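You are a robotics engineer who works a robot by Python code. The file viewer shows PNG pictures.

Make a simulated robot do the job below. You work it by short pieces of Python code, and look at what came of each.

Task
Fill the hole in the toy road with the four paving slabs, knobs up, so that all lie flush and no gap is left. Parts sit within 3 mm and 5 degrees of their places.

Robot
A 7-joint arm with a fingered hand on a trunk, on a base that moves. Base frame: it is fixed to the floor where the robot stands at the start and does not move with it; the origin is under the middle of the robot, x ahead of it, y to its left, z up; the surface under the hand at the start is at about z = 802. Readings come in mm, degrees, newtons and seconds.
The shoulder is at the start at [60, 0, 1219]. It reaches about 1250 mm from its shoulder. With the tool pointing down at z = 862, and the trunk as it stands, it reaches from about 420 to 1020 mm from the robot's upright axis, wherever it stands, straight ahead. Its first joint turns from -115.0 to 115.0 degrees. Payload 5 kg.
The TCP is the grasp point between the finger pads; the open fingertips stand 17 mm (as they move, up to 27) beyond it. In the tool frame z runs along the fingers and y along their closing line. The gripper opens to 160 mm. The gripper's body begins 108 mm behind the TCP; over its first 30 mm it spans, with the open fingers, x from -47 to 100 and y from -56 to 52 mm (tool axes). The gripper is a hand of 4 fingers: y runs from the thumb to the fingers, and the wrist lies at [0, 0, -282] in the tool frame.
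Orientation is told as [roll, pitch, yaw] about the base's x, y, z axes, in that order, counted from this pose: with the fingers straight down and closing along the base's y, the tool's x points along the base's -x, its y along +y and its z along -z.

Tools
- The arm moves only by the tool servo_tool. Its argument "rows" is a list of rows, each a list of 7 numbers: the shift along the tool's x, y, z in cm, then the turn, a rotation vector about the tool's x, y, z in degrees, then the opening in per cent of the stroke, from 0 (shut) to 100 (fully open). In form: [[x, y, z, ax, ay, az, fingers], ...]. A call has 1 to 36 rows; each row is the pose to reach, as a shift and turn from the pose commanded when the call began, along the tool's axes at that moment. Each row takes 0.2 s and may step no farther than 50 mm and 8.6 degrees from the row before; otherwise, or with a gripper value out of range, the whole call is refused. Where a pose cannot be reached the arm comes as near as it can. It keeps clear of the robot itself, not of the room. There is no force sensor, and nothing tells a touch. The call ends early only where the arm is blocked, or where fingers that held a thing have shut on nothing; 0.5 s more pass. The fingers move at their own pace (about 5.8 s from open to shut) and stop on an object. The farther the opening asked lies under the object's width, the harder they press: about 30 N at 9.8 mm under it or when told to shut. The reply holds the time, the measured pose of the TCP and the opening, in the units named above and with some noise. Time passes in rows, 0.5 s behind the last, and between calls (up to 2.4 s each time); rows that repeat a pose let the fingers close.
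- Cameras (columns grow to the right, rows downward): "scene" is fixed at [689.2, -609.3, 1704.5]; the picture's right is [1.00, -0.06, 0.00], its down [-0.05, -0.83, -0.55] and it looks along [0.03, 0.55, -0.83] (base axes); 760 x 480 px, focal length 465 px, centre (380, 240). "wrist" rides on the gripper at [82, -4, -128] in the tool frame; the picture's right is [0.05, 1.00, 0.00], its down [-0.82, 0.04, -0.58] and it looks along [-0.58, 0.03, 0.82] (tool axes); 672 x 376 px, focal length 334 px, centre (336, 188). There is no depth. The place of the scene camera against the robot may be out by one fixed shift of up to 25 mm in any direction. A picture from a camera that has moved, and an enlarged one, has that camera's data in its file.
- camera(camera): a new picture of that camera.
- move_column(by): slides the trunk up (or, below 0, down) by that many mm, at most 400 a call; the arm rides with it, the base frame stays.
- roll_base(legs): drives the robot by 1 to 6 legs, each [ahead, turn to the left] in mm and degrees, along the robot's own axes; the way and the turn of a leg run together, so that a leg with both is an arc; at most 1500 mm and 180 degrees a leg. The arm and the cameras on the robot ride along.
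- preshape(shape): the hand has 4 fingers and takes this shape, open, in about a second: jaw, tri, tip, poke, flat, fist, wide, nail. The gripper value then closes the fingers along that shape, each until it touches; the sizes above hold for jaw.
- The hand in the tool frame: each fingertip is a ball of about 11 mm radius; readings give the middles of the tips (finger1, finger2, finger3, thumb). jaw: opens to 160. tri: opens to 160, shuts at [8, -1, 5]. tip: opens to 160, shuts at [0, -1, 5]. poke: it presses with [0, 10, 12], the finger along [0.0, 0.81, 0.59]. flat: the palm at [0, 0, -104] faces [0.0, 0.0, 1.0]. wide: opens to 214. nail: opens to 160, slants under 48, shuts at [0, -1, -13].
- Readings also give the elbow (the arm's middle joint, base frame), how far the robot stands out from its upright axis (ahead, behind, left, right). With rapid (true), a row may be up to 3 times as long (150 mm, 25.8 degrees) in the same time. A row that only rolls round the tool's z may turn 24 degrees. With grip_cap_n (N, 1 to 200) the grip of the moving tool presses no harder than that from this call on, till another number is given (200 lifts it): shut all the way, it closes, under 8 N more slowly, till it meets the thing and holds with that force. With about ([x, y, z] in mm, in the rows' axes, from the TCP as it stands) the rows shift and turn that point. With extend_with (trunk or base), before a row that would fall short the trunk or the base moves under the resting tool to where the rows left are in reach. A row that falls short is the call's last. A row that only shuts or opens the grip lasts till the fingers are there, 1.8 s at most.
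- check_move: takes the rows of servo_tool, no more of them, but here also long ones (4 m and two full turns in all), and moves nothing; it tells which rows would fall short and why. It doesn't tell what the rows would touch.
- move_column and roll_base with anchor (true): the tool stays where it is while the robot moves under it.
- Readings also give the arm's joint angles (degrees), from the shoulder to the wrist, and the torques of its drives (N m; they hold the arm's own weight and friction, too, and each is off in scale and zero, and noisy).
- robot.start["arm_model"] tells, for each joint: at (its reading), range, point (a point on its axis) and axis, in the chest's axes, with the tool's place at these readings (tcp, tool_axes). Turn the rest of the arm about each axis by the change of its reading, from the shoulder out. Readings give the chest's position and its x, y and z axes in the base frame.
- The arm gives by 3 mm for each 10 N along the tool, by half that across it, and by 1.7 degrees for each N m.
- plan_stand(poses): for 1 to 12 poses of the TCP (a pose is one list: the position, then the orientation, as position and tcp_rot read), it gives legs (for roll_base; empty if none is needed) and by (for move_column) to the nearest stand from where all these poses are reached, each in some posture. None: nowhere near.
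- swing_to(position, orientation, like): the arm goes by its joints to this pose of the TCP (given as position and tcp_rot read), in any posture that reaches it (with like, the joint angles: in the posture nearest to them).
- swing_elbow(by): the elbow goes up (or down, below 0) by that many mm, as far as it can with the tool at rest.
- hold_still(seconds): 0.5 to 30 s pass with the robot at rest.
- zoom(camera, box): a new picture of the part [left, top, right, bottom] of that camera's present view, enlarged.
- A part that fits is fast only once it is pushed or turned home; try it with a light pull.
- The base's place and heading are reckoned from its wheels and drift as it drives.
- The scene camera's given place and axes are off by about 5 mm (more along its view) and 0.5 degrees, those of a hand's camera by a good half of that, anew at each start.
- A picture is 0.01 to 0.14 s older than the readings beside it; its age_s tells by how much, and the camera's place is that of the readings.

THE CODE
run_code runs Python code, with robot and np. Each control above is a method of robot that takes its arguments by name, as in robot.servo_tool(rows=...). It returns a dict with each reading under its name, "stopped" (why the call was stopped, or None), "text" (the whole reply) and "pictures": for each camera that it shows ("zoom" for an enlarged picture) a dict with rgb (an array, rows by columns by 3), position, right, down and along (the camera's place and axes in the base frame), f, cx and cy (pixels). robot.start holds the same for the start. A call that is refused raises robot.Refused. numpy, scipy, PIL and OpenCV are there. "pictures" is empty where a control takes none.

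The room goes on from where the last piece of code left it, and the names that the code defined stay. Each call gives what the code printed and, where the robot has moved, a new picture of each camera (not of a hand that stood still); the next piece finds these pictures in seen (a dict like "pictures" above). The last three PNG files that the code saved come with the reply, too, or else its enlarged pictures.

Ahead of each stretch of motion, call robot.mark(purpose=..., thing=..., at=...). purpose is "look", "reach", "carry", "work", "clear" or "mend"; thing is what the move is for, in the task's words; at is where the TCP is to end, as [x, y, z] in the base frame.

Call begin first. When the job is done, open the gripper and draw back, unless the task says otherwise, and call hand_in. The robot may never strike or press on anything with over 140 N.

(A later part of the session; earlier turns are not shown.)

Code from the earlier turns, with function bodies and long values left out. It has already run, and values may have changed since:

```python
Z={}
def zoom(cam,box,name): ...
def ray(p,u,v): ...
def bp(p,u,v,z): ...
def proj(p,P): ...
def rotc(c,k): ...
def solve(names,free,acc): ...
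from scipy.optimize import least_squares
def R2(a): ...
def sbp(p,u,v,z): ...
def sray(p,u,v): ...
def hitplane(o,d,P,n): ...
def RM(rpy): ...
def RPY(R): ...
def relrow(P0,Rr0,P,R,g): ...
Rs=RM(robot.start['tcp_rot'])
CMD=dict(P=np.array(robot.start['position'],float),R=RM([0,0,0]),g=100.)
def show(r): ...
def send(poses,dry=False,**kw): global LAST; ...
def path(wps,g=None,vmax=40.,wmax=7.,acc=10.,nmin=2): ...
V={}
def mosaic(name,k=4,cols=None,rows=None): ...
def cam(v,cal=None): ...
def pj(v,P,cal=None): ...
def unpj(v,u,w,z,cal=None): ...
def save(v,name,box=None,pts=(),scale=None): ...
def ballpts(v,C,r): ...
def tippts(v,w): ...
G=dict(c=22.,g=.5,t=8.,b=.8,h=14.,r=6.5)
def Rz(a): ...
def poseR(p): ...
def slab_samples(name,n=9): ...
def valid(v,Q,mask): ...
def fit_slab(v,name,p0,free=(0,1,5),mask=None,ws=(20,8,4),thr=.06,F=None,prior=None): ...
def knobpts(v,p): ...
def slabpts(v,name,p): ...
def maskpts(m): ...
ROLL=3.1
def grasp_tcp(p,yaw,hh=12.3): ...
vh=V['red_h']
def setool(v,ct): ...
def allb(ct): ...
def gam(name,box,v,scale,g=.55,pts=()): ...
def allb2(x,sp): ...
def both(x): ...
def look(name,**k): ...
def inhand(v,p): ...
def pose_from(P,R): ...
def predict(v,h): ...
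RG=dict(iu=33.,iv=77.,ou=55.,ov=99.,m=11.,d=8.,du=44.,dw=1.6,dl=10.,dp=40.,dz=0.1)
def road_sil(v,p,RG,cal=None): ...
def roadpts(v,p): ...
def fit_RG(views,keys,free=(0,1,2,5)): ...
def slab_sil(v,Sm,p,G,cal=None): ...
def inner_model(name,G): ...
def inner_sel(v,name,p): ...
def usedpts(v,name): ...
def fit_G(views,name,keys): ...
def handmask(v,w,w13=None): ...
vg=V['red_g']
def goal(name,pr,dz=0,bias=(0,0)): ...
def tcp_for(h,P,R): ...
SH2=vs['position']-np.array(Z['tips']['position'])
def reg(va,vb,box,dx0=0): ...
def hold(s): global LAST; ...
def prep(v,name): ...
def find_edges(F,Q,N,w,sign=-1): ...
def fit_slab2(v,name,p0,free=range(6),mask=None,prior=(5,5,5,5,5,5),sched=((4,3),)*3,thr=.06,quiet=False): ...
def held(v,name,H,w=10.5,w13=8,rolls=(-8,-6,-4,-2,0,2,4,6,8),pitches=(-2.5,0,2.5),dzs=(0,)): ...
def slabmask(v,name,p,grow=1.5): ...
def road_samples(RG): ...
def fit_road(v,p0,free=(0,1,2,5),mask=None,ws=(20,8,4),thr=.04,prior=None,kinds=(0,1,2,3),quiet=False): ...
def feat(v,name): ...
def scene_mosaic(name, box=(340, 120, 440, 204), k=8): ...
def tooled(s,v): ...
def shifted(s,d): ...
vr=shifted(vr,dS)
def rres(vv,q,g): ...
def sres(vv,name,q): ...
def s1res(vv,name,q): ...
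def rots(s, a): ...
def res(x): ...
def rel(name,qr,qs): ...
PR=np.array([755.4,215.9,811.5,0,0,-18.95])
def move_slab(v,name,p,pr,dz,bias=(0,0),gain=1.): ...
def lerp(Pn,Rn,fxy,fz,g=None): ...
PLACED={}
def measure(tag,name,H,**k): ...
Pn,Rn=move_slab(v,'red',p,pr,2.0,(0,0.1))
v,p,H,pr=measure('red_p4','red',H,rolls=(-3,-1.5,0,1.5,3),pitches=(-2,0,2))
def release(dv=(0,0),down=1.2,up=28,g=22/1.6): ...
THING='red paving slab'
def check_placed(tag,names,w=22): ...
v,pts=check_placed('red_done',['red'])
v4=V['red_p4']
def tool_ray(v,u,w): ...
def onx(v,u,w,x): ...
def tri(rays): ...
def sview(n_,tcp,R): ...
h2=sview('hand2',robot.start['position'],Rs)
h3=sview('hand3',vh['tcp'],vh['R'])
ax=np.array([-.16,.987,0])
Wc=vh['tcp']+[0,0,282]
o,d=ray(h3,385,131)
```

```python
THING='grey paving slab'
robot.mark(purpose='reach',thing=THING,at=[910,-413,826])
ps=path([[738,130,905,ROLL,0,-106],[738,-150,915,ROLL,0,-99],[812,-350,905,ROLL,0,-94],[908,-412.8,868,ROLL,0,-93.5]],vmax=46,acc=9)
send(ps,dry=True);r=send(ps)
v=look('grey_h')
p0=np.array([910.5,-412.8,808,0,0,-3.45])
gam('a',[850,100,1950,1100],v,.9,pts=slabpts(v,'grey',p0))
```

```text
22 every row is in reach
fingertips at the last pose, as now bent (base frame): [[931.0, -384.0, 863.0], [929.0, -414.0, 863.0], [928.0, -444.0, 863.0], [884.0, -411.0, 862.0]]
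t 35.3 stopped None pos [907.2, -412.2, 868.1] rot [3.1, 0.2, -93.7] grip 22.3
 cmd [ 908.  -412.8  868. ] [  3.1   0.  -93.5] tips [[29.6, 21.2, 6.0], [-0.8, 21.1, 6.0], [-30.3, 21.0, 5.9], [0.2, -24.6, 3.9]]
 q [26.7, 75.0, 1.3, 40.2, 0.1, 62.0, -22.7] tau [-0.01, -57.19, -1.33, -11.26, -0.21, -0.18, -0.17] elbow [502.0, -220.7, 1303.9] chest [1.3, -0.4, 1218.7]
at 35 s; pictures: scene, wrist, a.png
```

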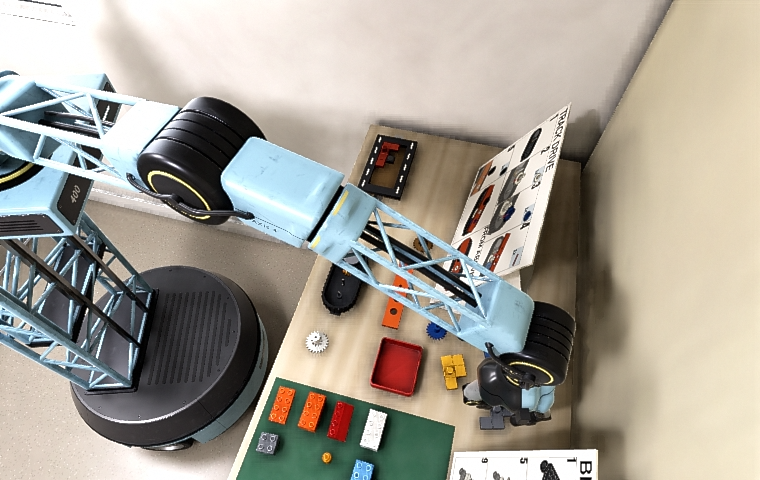

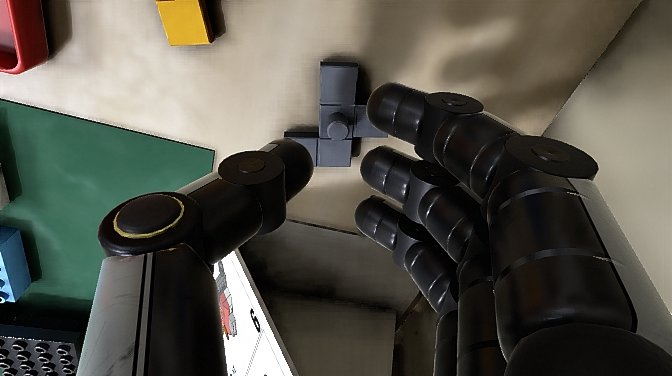

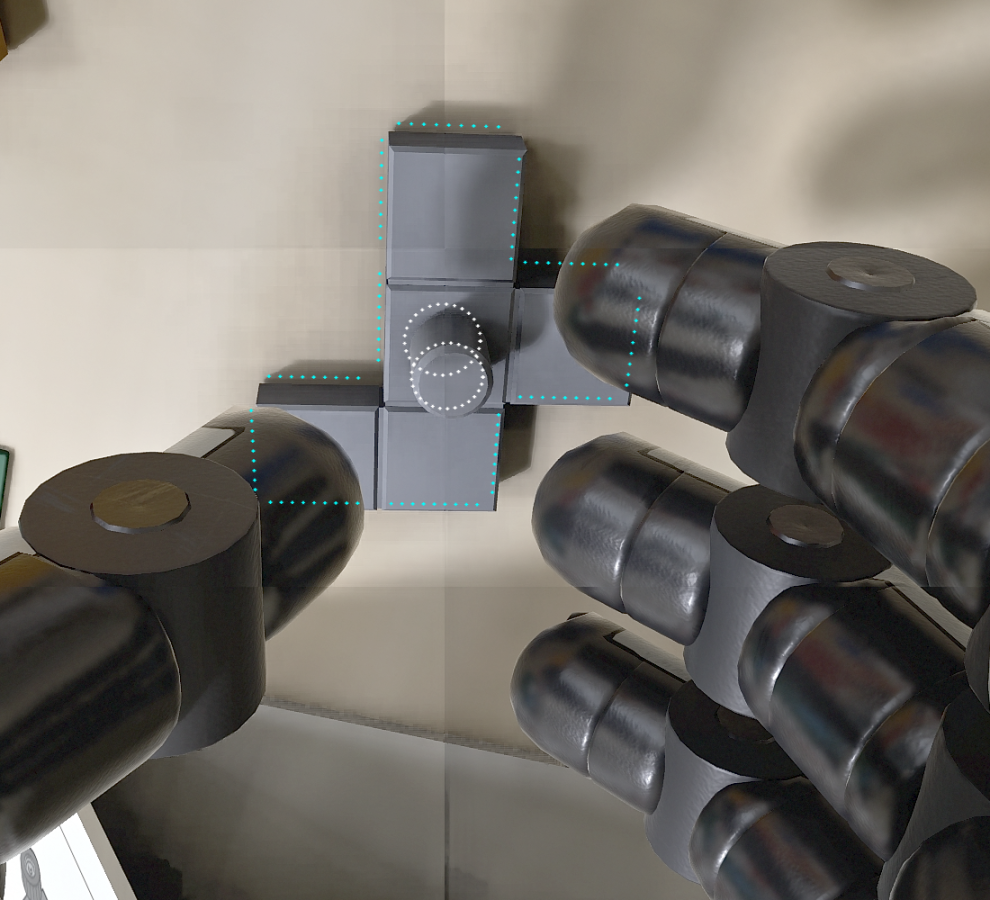

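```python
def lying(v,name,p0,w=22,wide=25):
    m=handmask(v,w);out=[]
    p=fit_slab(v,name,p0,free=(0,1,5),mask=m,ws=(wide,8,4),thr=.04)
    o,_=cam(v);d=(p[:3]-o)/(p[2]-o[2])
    for dz in (-2,-1,0,1,2):
        q=p.copy();q[:3]+=d*dz;q=fit_slab2(v,name,q,free=(0,1,2,5),mask=m,quiet=True);out.append((v['score'],q))
    p=fit_slab2(v,name,max(out,key=lambda a:a[0])[1],free=(0,1,2,5),mask=m);print('in tool',inhand(v,p)[0]);return p
p=lying(v,'grey',p0)
def descend(v,p,yaw,hh=13.4):
    T=grasp_tcp(p,yaw,hh);Tc=CMD['P']+T-v['tcp'];print('to',T)
    return send(path([[Tc[0],Tc[1],Tc[2]+16,ROLL,0,yaw],[*Tc,ROLL,0,yaw]],vmax=14,acc=4))
yaw=p[5]-90;r=descend(v,p,yaw)
v=look('grey_g');p=lying(v,'grey',p)
gam('a',[950,200,1850,1100],v,1.1,pts=usedpts(v,'grey'))
```

```text
grey pose [ 911.4  -414.24  808.      0.      0.     -3.53] n 72 inl 58 rms 0.48
grey pose [ 911.41 -413.93  808.66    0.      0.     -3.52] n 65 110 inl 164 rms 0.24 score 151 sd [0.01 0.03 0.08 0.03]
in tool [-0.87  0.2  59.21]
to [ 911.04 -413.9   827.1 ]
t 37.2 stopped None pos [911.1, -414.5, 827.4] rot [3.2, 0.2, -93.8] grip 22.3
 cmd [ 911.06 -413.74  827.32] [  3.1    0.   -93.52] tips [[29.6, 21.2, 6.0], [-0.8, 21.1, 6.0], [-30.3, 21.0, 5.9], [0.2, -24.6, 3.9]]
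 q [26.8, 79.2, 1.3, 36.6, 0.1, 61.3, -22.8] tau [0.18, -57.69, -1.35, -11.06, -0.18, -0.25, -0.19] elbow [505.3, -224.9, 1270.0] chest [1.1, -0.4, 1218.7]
grey pose [ 911.23 -414.21  808.66    0.      0.     -3.7 ] n 51 inl 45 rms 0.69
grey pose [ 911.27 -414.52  808.23    0.      0.     -3.6 ] n 44 102 inl 141 rms 0.28 score 126 sd [0.01 0.03 0.06 0.02]
in tool [ 0.87 -0.7  18.  ]
at 37 s; pictures: scene, wrist, a.png
```

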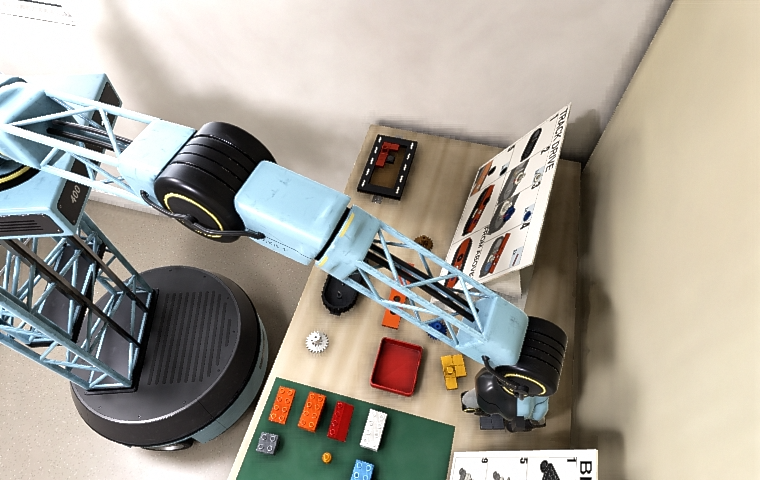

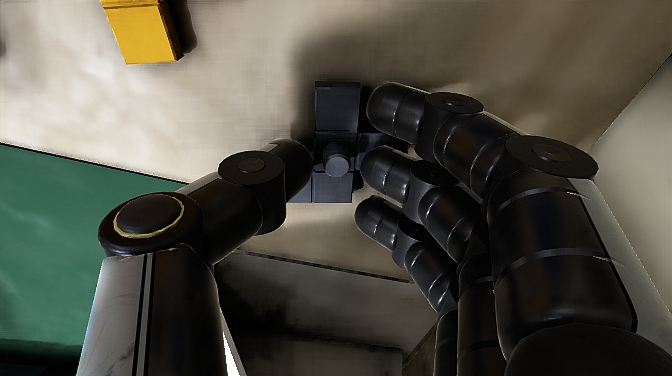

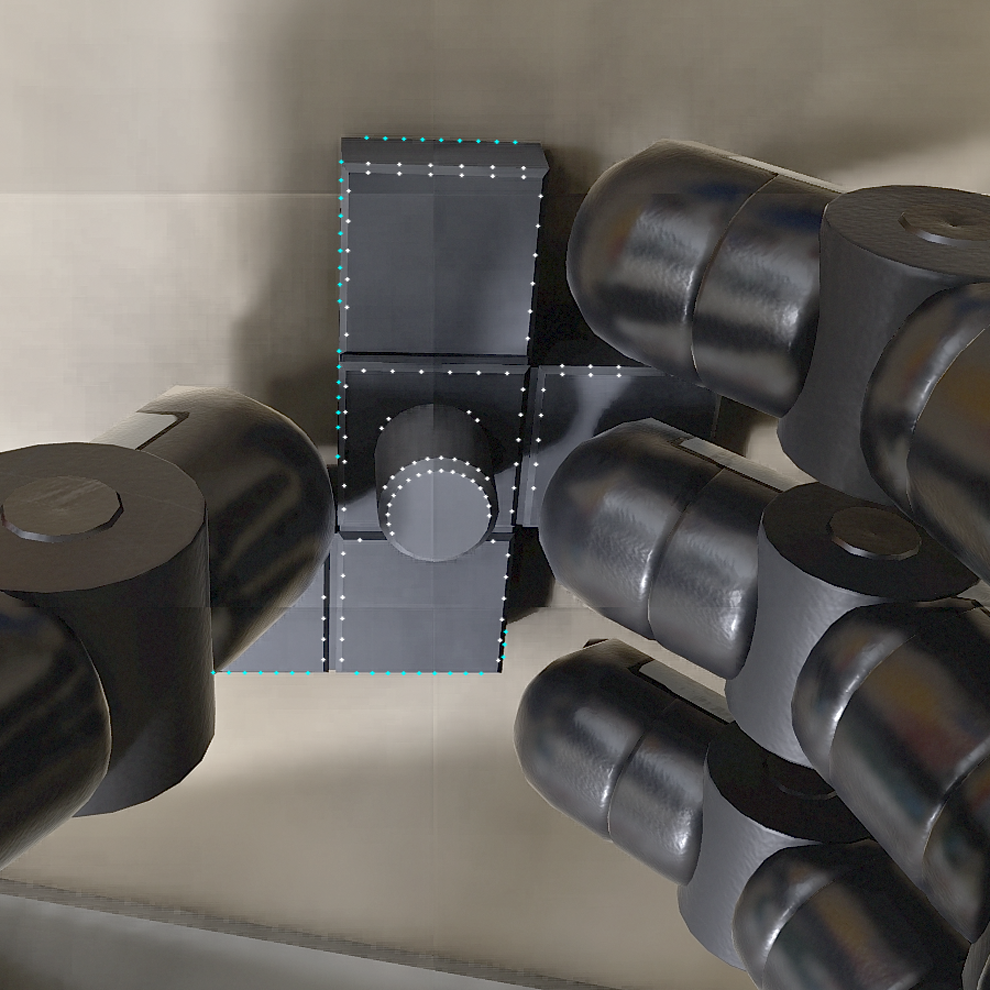

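```python
def grip(v,p,press=16.1):
    t=inhand(v,p)[0];d=v['R']@np.array([t[0],t[1]+.6,0]);d[2]=0;dz=t[2]-press
    P=CMD['P']+d;R=CMD['R'];Pd=P-[0,0,dz]
    r=send([(P,R,15/1.6),(P-[0,0,dz*.35],R,15/1.6),(P-[0,0,dz*.7],R,15/1.6),(Pd,R,15/1.6)]+[(Pd,R,0)]*5,grip_cap_n=5)
    return r
H=inhand(v,p);r=grip(v,p)
v=look('grey_c');p,H=held(v,'grey',(np.array([.2,0,17.4]),H[1]),rolls=(-2,0,2),pitches=(0,),dzs=(-.7,0,.7))
gam('a',[1050,250,1850,1050],v,1.3,pts=usedpts(v,'grey'))
```

```text
t 39.9 stopped None pos [911.7, -412.4, 826.5] rot [3.4, 0.1, -93.6] grip 13.5
 cmd [ 911.01 -412.87  825.42] [  3.1    0.   -93.52] tips [[30.3, 16.2, 5.8], [-0.3, 16.8, 4.9], [-29.6, 14.2, 4.3], [-0.3, -17.7, 3.5]]
 q [26.6, 79.0, 1.3, 37.1, 0.1, 60.8, -22.7] tau [-0.55, -53.22, -1.12, -9.19, -0.02, -0.05, -0.15] elbow [507.7, -226.2, 1274.5] chest [0.9, -0.3, 1218.7]
scores [72, 72, 72, 72, 72, 72, 71, 70]
grey pose [ 912.53 -413.3   809.05   -0.01    0.18   -4.92] n 30 58 inl 81 rms 0.28 score 72 sd [0.01 0.04 0.08 0.05 0.1  0.04]
in hand [-0.09  0.77 17.52] [88.89 -0.42 -0.1 ]
at 40 s; pictures: scene, wrist, a.png
```

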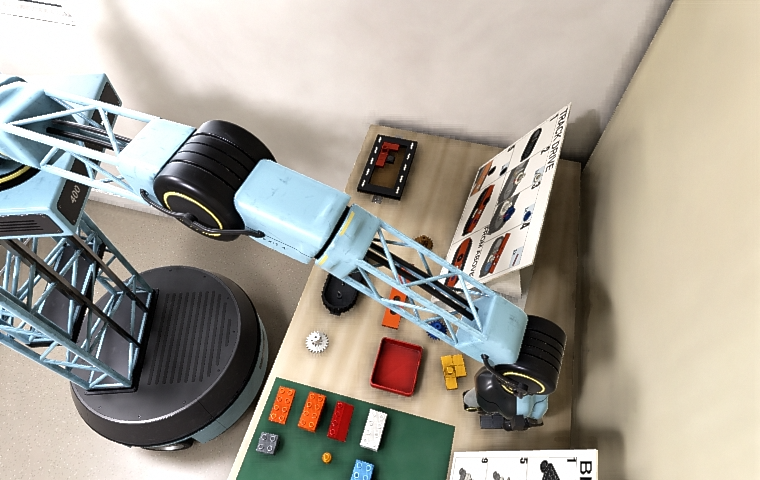

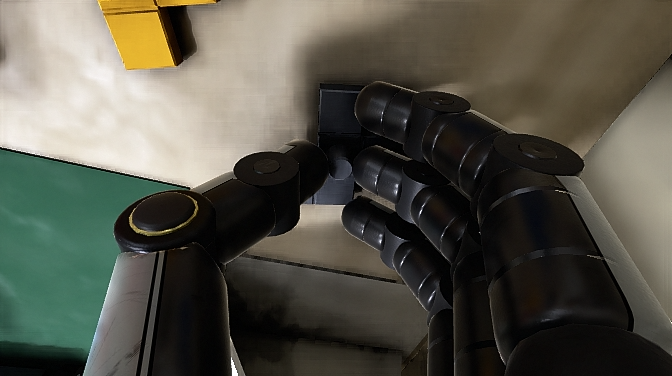

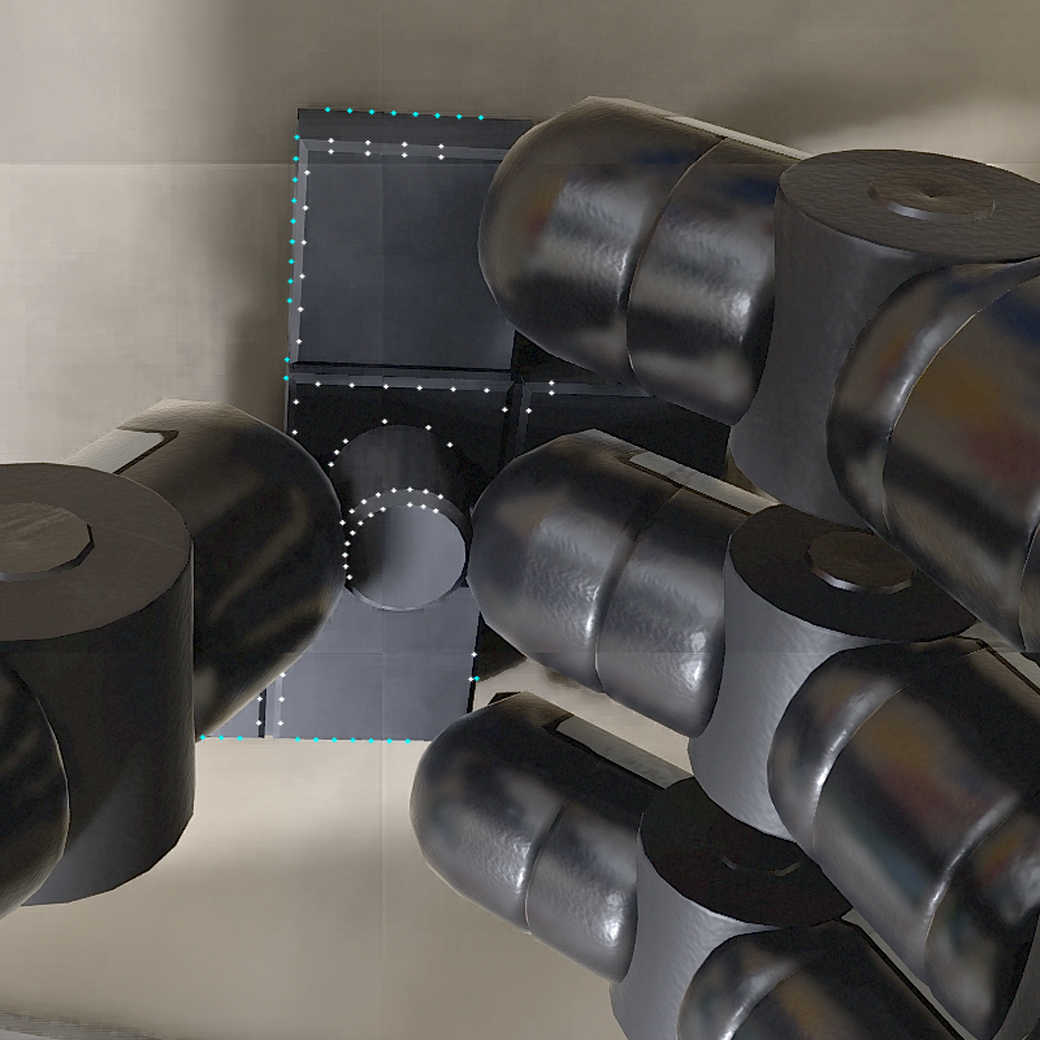

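```python
def lift():
    P=CMD['P'];R=CMD['R']
    return send([(P+[0,0,z],R,0) for z in (.5,1,1.5,2.0,2.5,3.2,4.2,6,10,15,20,23)])
robot.mark(purpose='carry',thing=THING,at=(goal('grey',PR)[0]+[0,0,20]).tolist())
r=lift()
v=look('grey_l');p,H=held(v,'grey',H,rolls=(-6,-3,0,3,6))
gam('a',[1050,250,1850,1050],v,1.3,pts=usedpts(v,'grey'))
```

```text
t 42.7 stopped None pos [910.4, -412.6, 847.5] rot [3.1, 0.1, -93.7] grip 9.9
 cmd [ 911.01 -412.87  848.42] [  3.1    0.   -93.52] tips [[29.9, 13.7, 6.2], [-0.2, 17.3, 6.5], [-30.1, 12.3, 5.2], [0.1, -16.5, 3.5]]
 q [26.7, 77.2, 1.3, 38.1, 0.1, 61.8, -22.7] tau [0.0, -57.28, -1.29, -11.6, -0.22, -0.09, -0.16] elbow [505.3, -221.0, 1288.4] chest [1.3, -0.4, 1218.6]
scores [75, 74, 74, 73, 69, 59, 42, 39]
grey pose [ 913.02 -413.91  828.04    1.73    2.28   -5.7 ] n 36 52 inl 79 rms 0.22 score 74 sd [0.01 0.04 0.08 0.06 0.1  0.03]
in hand [ 0.42  1.08 18.71] [88.09 -2.47  1.44]
at 43 s; pictures: scene, wrist, a.png
```

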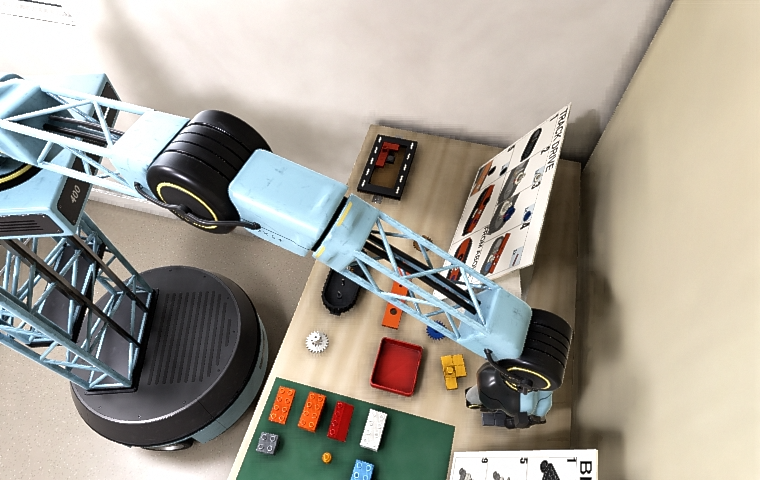

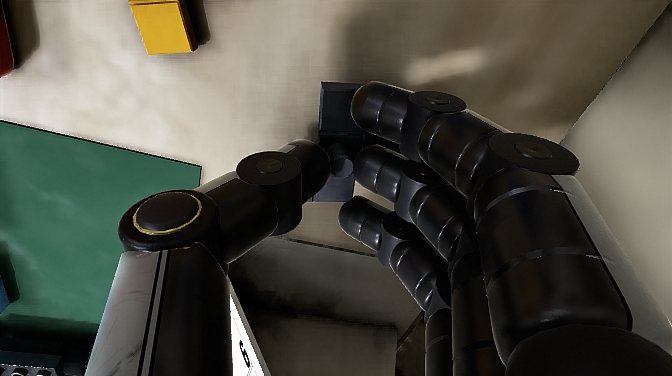

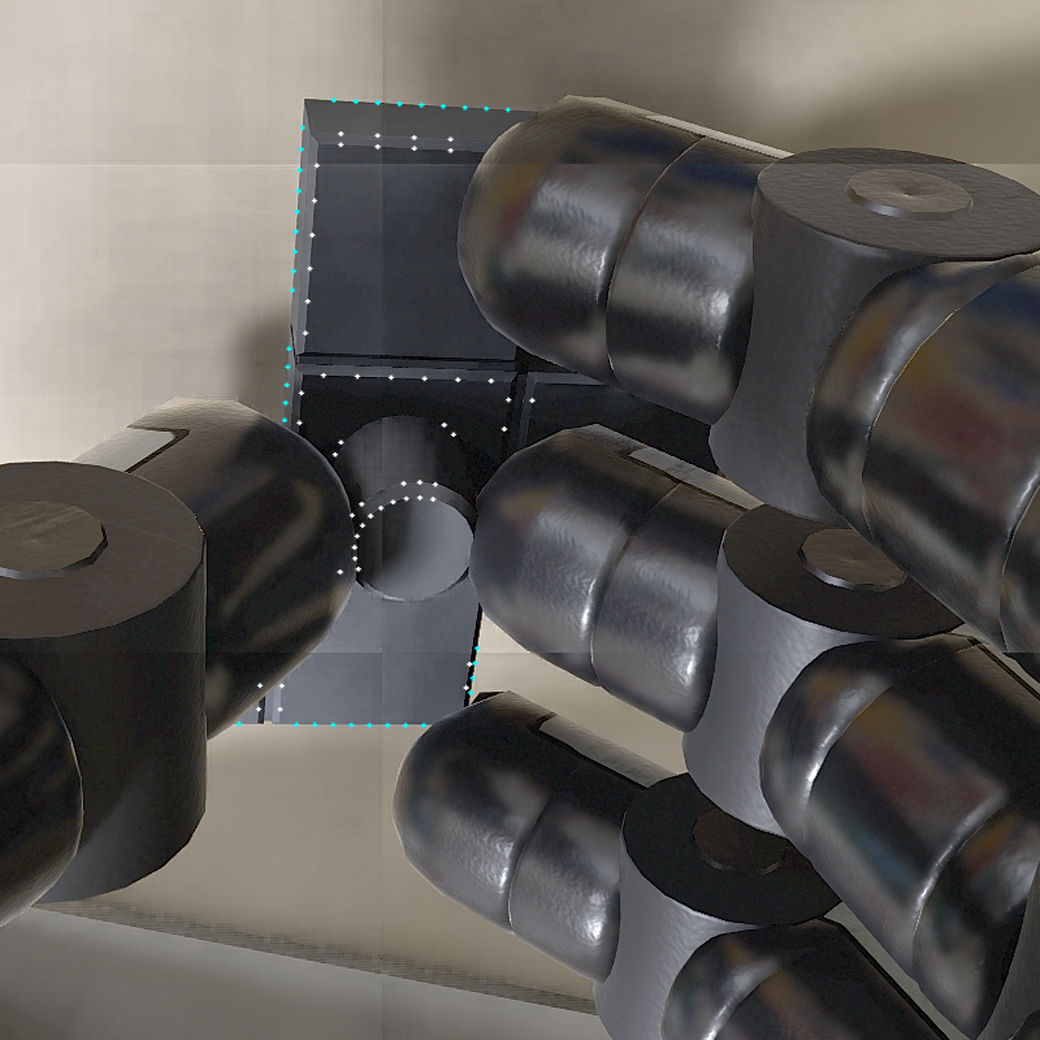

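```python
r=hold(1.0)
v=look('grey_l2');p,H=held(v,'grey',H,w=10,w13=4,rolls=(-3,0,3),dzs=(0,.7))
gam('a',[1050,250,1850,1050],v,1.3,pts=usedpts(v,'grey'))
```

```text
t 43.7 stopped None pos [910.4, -412.5, 847.4] rot [3.1, 0.1, -93.7] grip 9.3
 cmd [ 911.01 -412.87  848.42] [  3.1    0.   -93.52] tips [[29.4, 12.9, 5.4], [-0.2, 17.3, 6.5], [-30.0, 10.2, 5.0], [0.1, -16.5, 3.5]]
 q [26.7, 77.3, 1.3, 38.0, 0.1, 61.8, -22.7] tau [-0.01, -57.59, -1.37, -11.25, -0.2, -0.19, -0.13] elbow [505.3, -221.0, 1288.4] chest [1.2, -0.4, 1218.7]
scores [65, 65, 65, 65, 65, 65, 65, 65]
grey pose [ 913.01 -413.79  828.09    1.71    2.26   -5.76] n 31 48 inl 73 rms 0.31 score 65 sd [0.01 0.04 0.09 0.06 0.12 0.04]
in hand [ 0.44  1.06 18.66] [88.03 -2.45  1.41]
at 44 s; pictures: scene, wrist, a.png
```

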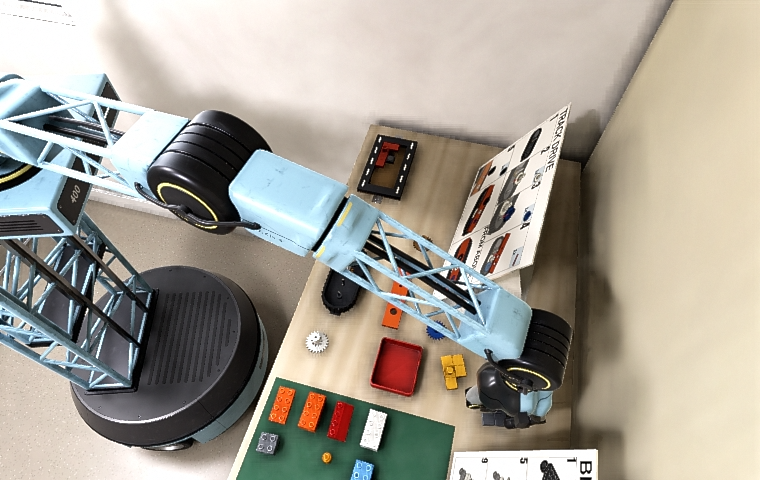

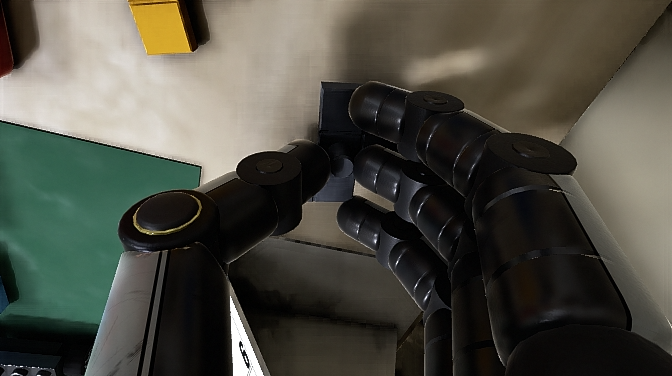

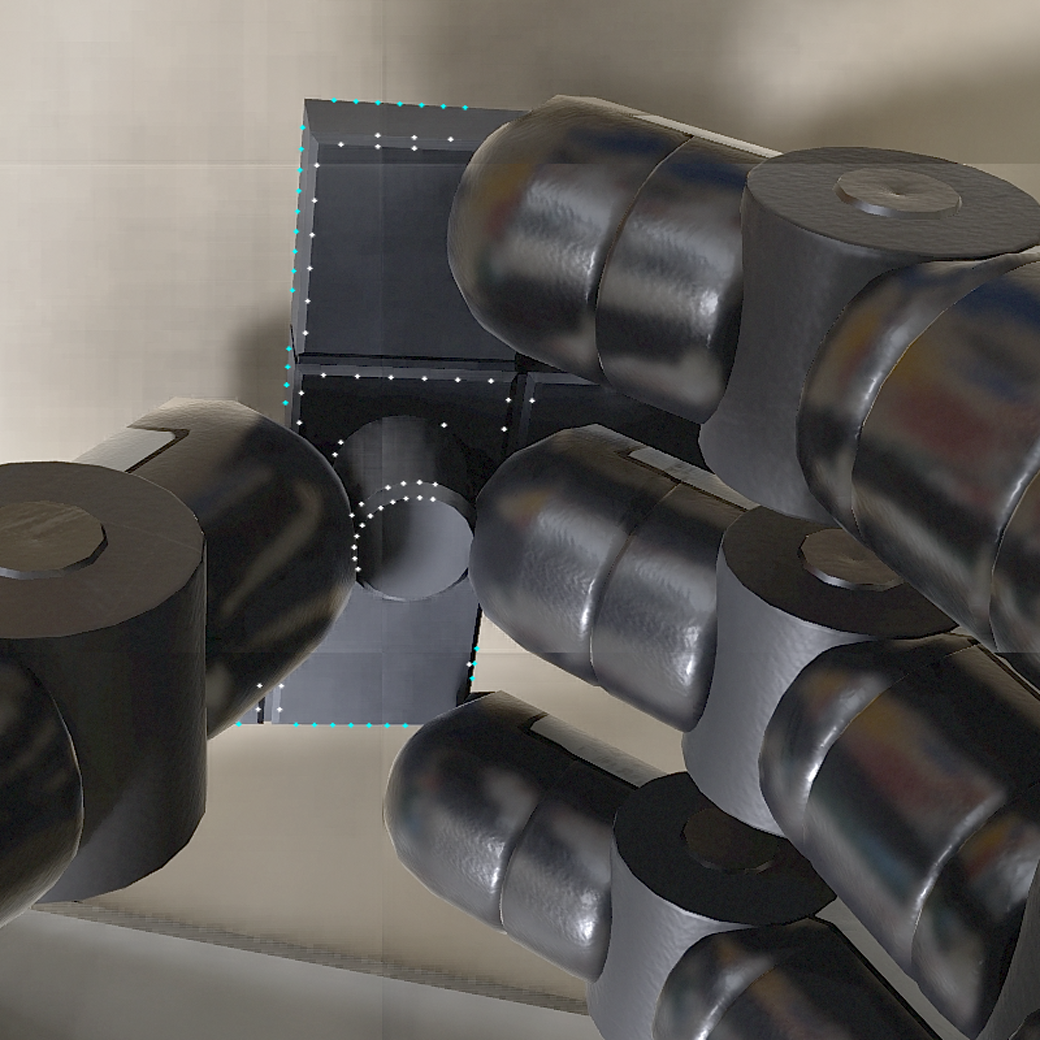

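```python
PR=np.array([755.3,215.9,812.2,0,0,-18.97])
T,Rt=tcp_for(H,*goal('grey',PR,17));e=RPY(Rt);print(T,e)
T=T-[.5,.6,0];e[2]+=.15
robot.mark(purpose='carry',thing=THING,at=(T-[0,0,15]).tolist())
ps=path([[880,-402,875,ROLL,0,-91],[805,-345,885,ROLL,0,-80],[737,-165,887,4,0,-52],[738,70,884,e[0],e[1],e[2]-4],[T[0]-2,T[1]-22,864,*e],[*T,*e]],vmax=36,acc=6)
print(len(ps));r=send(ps)
v,p,H,pr=measure('grey_p1','grey',H,w=10,w13=0,rolls=(-3,0,3))
gam('a',[600,0,2300,1300],v,.7,pts=usedpts(v,'grey')+roadpts(v,pr))
```

```text
[747.3  192.36 847.68] [  5.55  -1.41 -17.06]
26
t 49.4 stopped None pos [746.8, 191.4, 847.5] rot [5.5, -1.5, -16.8] grip 9.4
 cmd [746.8  191.76 847.68] [  5.55  -1.41 -16.91] tips [[29.4, 12.9, 5.4], [-0.2, 17.3, 6.5], [-30.0, 10.2, 5.0], [0.1, -16.5, 3.5]]
 q [-2.3, 52.4, 16.3, 97.4, -18.6, 28.6, -45.2] tau [0.29, -44.57, 3.51, -6.09, -0.17, -0.22, -0.15] elbow [480.8, 30.1, 1489.7] chest [1.2, -0.1, 1218.7]
scores [59, 59, 59, 55, 53, 42, 40, 33]
grey pose [747.6  195.07 829.83   0.31  -0.56  71.2 ] n 19 52 inl 68 rms 0.41 score 59 sd [0.05 0.02 0.12 0.11 0.14 0.05]
in hand [ 0.42  1.01 18.44] [87.99 -1.91  0.95]
road pose [756.87 218.03 812.91  -0.12   0.13 -18.99] n 141 inl 136 rms 0.49
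underside offset (u,v,over road top) [-1.24 -2.67  7.85] turn [ 0.63 -0.51  0.19]
at 49 s; pictures: scene, wrist, a.png
```

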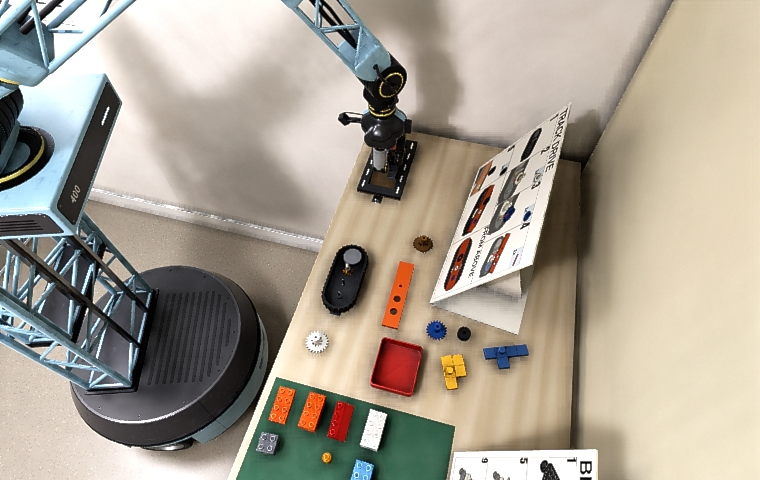

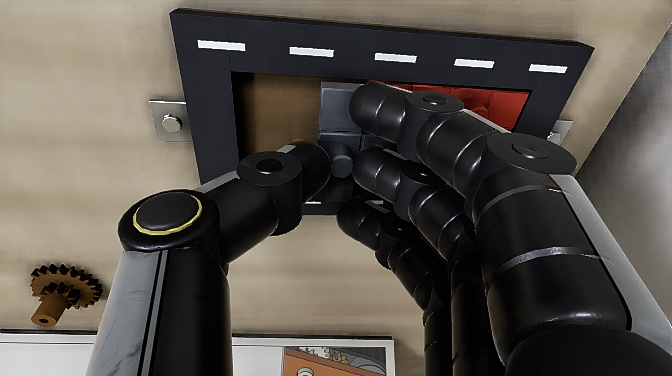

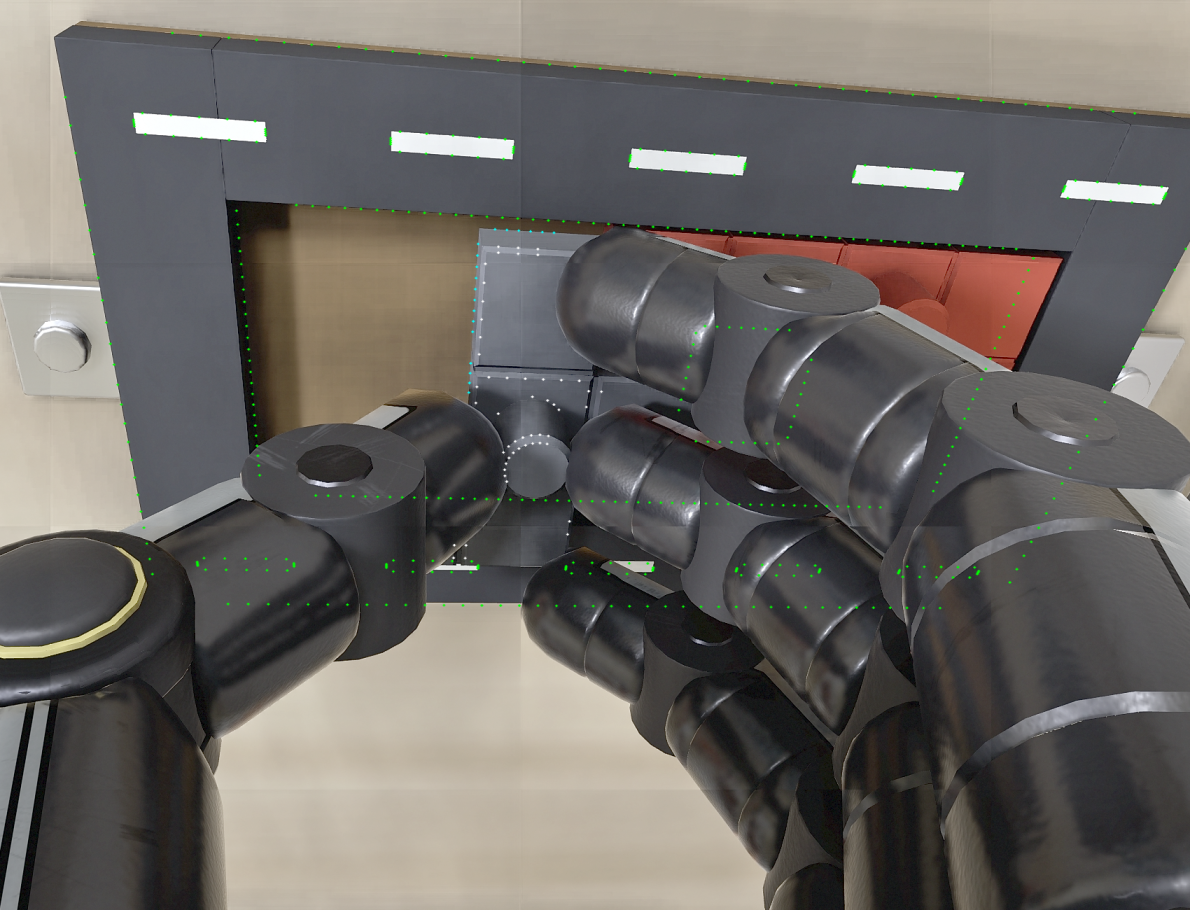

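```python
RG.update(ch=.4,chi=.3,ov=100.2,ou=56.2)
def road_sil(v,p,RG,cal=None):
    X0,n3,K=road_samples(RG);R=poseR(p);T=np.c_[-n3[:,1],n3[:,0],n3[:,2]];ch=np.array([RG['chi'],.7,RG['ch'],0])[K][:,None];up=np.array([0,0,1.])
    X=np.stack([Y@R.T+p[:3] for Y in (X0-n3*ch,X0-np.outer(K!=3,up)*RG['d'],X0-up*ch)]);Q=pj(v,X,cal)
    t2=pj(v,X[0]+T@R.T,cal)-Q[0];N=np.c_[t2[:,1],-t2[:,0]];N/=np.linalg.norm(N,axis=1)[:,None]
    N*=np.sign(((pj(v,X[0]+n3@R.T,cal)-Q[0])*N).sum(1))[:,None]
    k=((Q-Q[0])*N).sum(2).argmax(0);return Q[k,np.arange(len(K))],N,K,k
def groups(vv,q,g=None):
    g=g or RG;ok,E,N=vv['obs_road'];Q,N_,K,k=road_sil(vv,q,g);rr=((Q-E)*N).sum(1);n3=road_samples(RG)[1]
    print({(kk,n_):(int(s_.sum()),round(float(np.median(rr[s_])),2)) for kk in range(4) for n_ in [(1,0),(-1,0),(0,1),(0,-1)] for s_ in [ok&(K==kk)&(n3[:,0]==n_[0])&(n3[:,1]==n_[1])] if s_.sum()})
views=[V[k] for k in ('red_p1','red_p2','red_p3','red_p4','red_done','grey_p1')]
keys=['iu','iv','ou','ov','du','dw','dl','d','ch','chi','dz'];n=len(keys)
def res(x):
    g=dict(RG,**dict(zip(keys,x[:n])));Qs=x[n:].reshape(-1,6)
    return np.r_[np.concatenate([rres(vv,q,g) for vv,q in zip(views+[vr],Qs)]),(g['d']-10)/.1,(g['dz']-.2)/.1,(g['chi']-g['ch'])/.2,Qs[:,3:5].ravel()/.5]
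f=least_squares(res,np.r_[[RG[k] for k in keys],np.concatenate([vv['pose_road'] for vv in views+[vr]])],loss='soft_l1',f_scale=.5);x=f.x
g=dict(RG,**dict(zip(keys,x[:n])));print({k:round(float(g[k]),2) for k in keys});print(x[n:].reshape(-1,6),np.median(np.abs(f.fun)))
for vv,q in zip(views,x[n:].reshape(-1,6)): groups(vv,q,g)
rel('grey',x[n+30:n+36],p);rel('red',x[n+24:n+30],V['red_done']['pose_red'])
gam('a',[1100,280,1700,900],v,1.7,g=.45,pts=usedpts(v,'grey'))
```

```text
{'iu': 33.11, 'iv': 77.22, 'ou': 56.02, 'ov': 100.03, 'du': 44.53, 'dw': 1.55, 'dl': 10.06, 'd': 9.88, 'ch': 0.08, 'chi': 0.06, 'dz': 0.15}
[[755.11 216.48 811.51   0.14  -0.06 -18.97]
 [755.58 215.69 811.79   0.17  -0.01 -18.93]
 [755.21 216.86 812.18   0.19  -0.02 -19.02]
 [755.52 215.4  812.8    0.17  -0.02 -18.93]
 [754.63 216.17 813.67   0.29   0.1  -19.02]
 [756.82 218.1  812.55  -0.01   0.29 -18.97]
 [756.41 228.22 801.51  -0.12  -0.13 -18.69]] 0.07276330158099756
{(0, (1, 0)): (1, -0.5), (0, (0, 1)): (13, -0.01), (0, (0, -1)): (15, 0.02), (2, (1, 0)): (6, -0.07), (2, (-1, 0)): (24, -0.0), (2, (0, -1)): (18, -0.02), (3, (1, 0)): (22, 0.03), (3, (-1, 0)): (22, -0.05), (3, (0, 1)): (16, 0.08), (3, (0, -1)): (20, 0.05)}
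{(0, (0, 1)): (19, 0.04), (0, (0, -1)): (2, -0.16), (2, (1, 0)): (6, -0.08), (2, (-1, 0)): (25, -0.0), (2, (0, -1)): (21, 0.01), (3, (1, 0)): (21, 0.05), (3, (-1, 0)): (21, -0.02), (3, (0, 1)): (16, 0.04), (3, (0, -1)): (20, 0.05)}
{(0, (0, 1)): (21, -0.0), (1, (0, -1)): (1, 0.2), (2, (1, 0)): (6, -0.02), (2, (-1, 0)): (25, 0.02), (2, (0, -1)): (21, -0.02), (3, (1, 0)): (21, -0.0), (3, (-1, 0)): (21, -0.04), (3, (0, 1)): (16, -0.03), (3, (0, -1)): (20, 0.07)}
{(0, (0, 1)): (21, 0.0), (0, (0, -1)): (1, 0.35), (2, (1, 0)): (5, -0.02), (2, (-1, 0)): (25, 0.02), (2, (0, -1)): (22, 0.01), (3, (1, 0)): (21, -0.01), (3, (-1, 0)): (22, -0.05), (3, (0, 1)): (20, -0.01), (3, (0, -1)): (16, 0.07)}
{(0, (-1, 0)): (1, 0.86), (0, (0, 1)): (21, 0.02), (1, (0, -1)): (1, -1.14), (2, (1, 0)): (6, 0.01), (2, (-1, 0)): (24, -0.03), (2, (0, -1)): (23, 0.02), (3, (1, 0)): (25, -0.02), (3, (-1, 0)): (25, -0.05), (3, (0, 1)): (20, -0.06), (3, (0, -1)): (20, -0.01)}
{(0, (1, 0)): (13, -0.12), (0, (0, 1)): (6, -0.05), (2, (1, 0)): (5, 0.05), (2, (0, 1)): (11, -0.05), (2, (0, -1)): (16, -0.02), (3, (1, 0)): (25, -0.02), (3, (-1, 0)): (25, -0.06), (3, (0, 1)): (20, -0.04), (3, (0, -1)): (20, -0.04)}
underside offset (u,v,over road top) [-1.2  -2.72  8.22] turn [ 0.58 -0.7   0.18]
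underside offset (u,v,over road top) [ 0.73 -0.27 -8.9 ] turn [-0.03 -0.03 -0.46]
at 49 s; pictures: a.png
```

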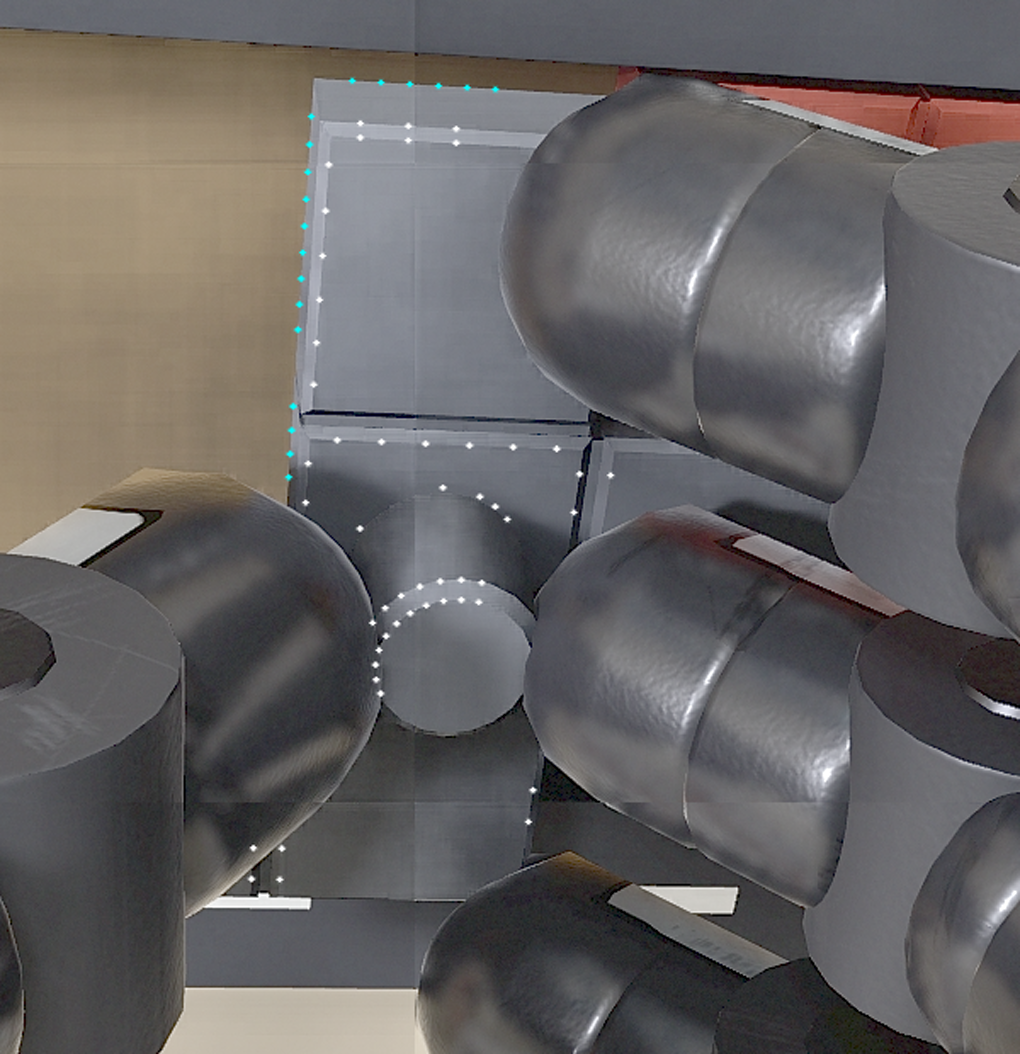

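```python
RG.update(g);pr=x[n+30:n+36].copy();PR=np.array([756.8,218,812.5,0,0,-18.97])
def measure(tag,name,H,**k):
    v=look(tag);p,H=held(v,name,H,**k);m=v['mask']|slabmask(v,name,p)
    q=fit_road(v,PR,mask=m,ws=(25,10,5),kinds=(2,3),prior=(5,5,1,1,1,1),quiet=True)
    for n_ in PLACED: m=m|slabmask(v,n_,pose_from(*goal(n_,q)),2)
    q=fit_road(v,q,free=range(6),mask=m,ws=(9,5,4),prior=(5,5,2,.3,.3,1));rel(name,q,p)
    return v,p,H,q
Pn,Rn=move_slab(v,'grey',p,pr,10.8,(0.05,-.3))
r=send(lerp(Pn,Rn,[.5,.9,1,1,1],[.2,.55,.85,.97,1]))
v,p,H,pr=measure('grey_p2','grey',H,w=10,w13=0,rolls=(-1.5,0,1.5),pitches=(-1,0,1))
gam('a',[900,200,1900,1000],v,1.1,g=.45,pts=usedpts(v,'grey'))
```

```text
t 50.6 stopped None pos [749.0, 194.6, 840.9] rot [5.3, -0.8, -17.2] grip 9.4
 cmd [749.13 193.8  841.27] [  4.99  -0.69 -17.08] tips [[29.4, 12.9, 5.4], [-0.2, 17.3, 6.5], [-30.0, 10.2, 5.0], [0.1, -16.5, 3.5]]
 q [-2.4, 53.4, 16.4, 96.3, -18.3, 29.4, -45.1] tau [-0.73, -44.3, 3.07, -5.88, -0.26, -0.29, -0.1] elbow [484.4, 27.5, 1484.3] chest [1.2, -0.1, 1218.7]
scores [61, 60, 60, 59, 59, 59, 59, 59]
grey pose [749.92 199.07 823.06   0.4    0.06  70.71] n 19 54 inl 68 rms 0.36 score 60 sd [0.05 0.02 0.12 0.11 0.14 0.05]
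in hand [ 0.4   1.01 18.43] [87.97 -1.93  0.86]
road pose [757.33 220.18 812.91   0.07   0.22 -18.95] n 139 inl 139 rms 0.13
underside offset (u,v,over road top) [-0.19 -0.32  1.15] turn [ 0.36 -0.05 -0.34]
at 51 s; pictures: scene, wrist, a.png
```

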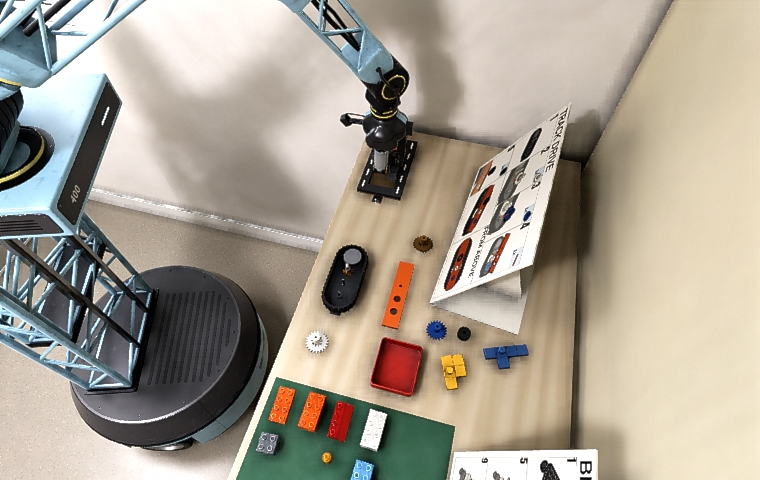

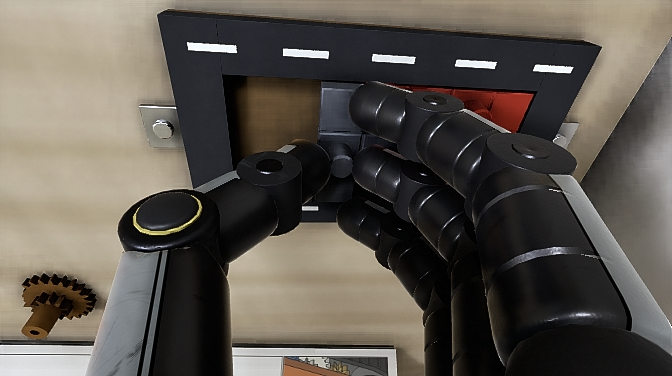

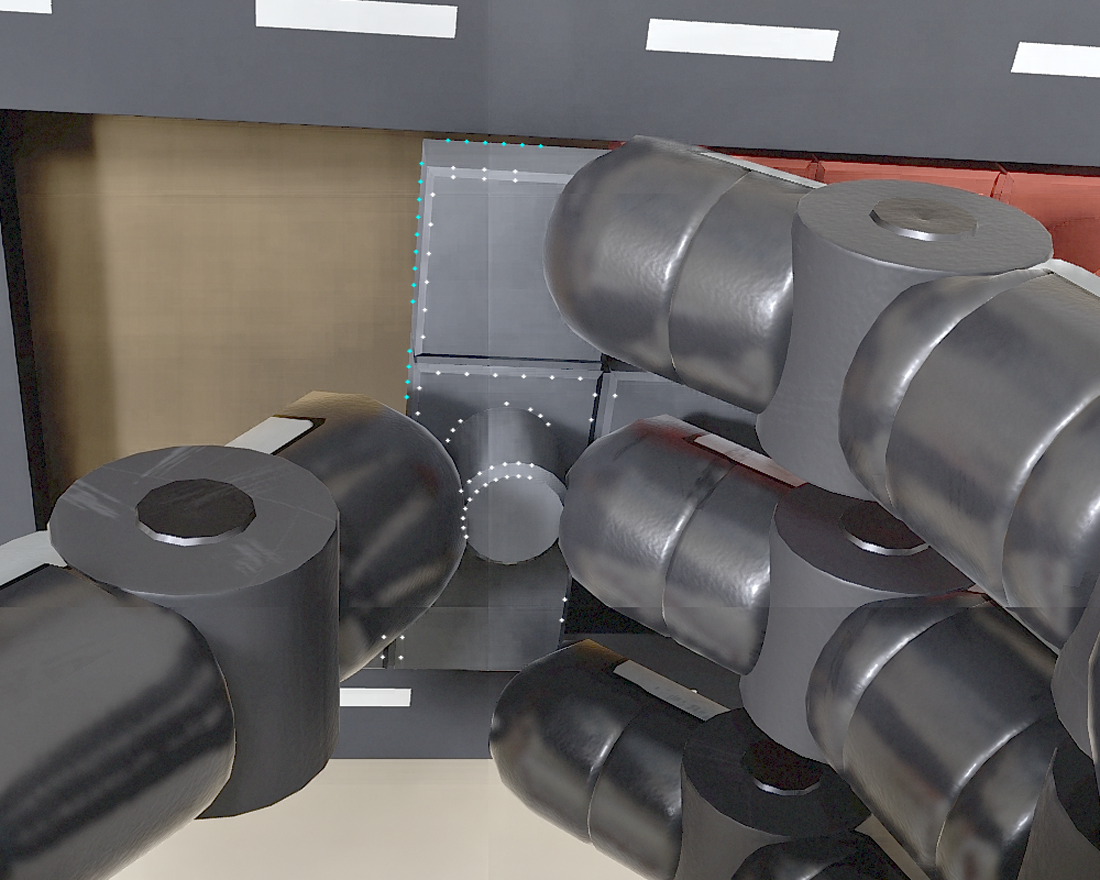

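```python
Pn,Rn=move_slab(v,'grey',p,pr,2.0,(0.1,-.2))
r=send(lerp(Pn,Rn,[.8,1,1,1,1],[.08,.28,.58,.87,1]))
v,p,H,pr=measure('grey_p3','grey',H,w=10,w13=0,rolls=(-3,-1.5,0,1.5,3),pitches=(-2,0,2))
gam('a',[900,200,1900,1000],v,1.1,g=.45,pts=usedpts(v,'grey'));zoom('scene',[347,150,417,195],'sp');
```

```text
t 51.8 stopped None pos [749.8, 195.7, 833.4] rot [4.9, -0.8, -16.8] grip 9.4
 cmd [749.5  193.98 833.14] [  4.64  -0.63 -16.73] tips [[29.4, 12.9, 5.4], [-0.2, 17.3, 6.5], [-30.0, 10.2, 5.0], [0.1, -16.5, 3.5]]
 q [-3.0, 54.2, 15.9, 95.7, -18.7, 29.3, -45.0] tau [-0.16, -45.76, 2.57, -5.24, -0.29, -0.33, -0.14] elbow [487.5, 35.4, 1478.0] chest [1.4, -0.0, 1218.6]
scores [52, 52, 51, 51, 51, 51, 51, 48]
grey pose [751.25 198.6  813.67  -0.35   0.17  71.24] n 13 53 inl 59 rms 0.38 score 51 sd [0.07 0.02 0.13 0.13 0.18 0.05]
in hand [ 0.41  0.97 18.44] [88.06 -2.03  0.91]
road pose [757.7  218.97 811.53  -0.09   0.19 -19.01] n 146 inl 146 rms 0.13
underside offset (u,v,over road top) [ 0.54  0.59 -6.91] turn [-0.24 -0.11  0.25]
sp (480, 760, 3) {'position': array([ 689.2, -609.3, 1704.5]), 'right': array([ 1.  , -0.06,  0.  ]), 'down': array([-0.05, -0.83, -0.55]), 'along': array([ 0.03,  0.55, -0.83]), 'f': 4957.0, 'cx': 358.7, 'cy': 960.0, 'age_s': 0.133}
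at 52 s; pictures: scene, wrist, a.png, sp.png
```

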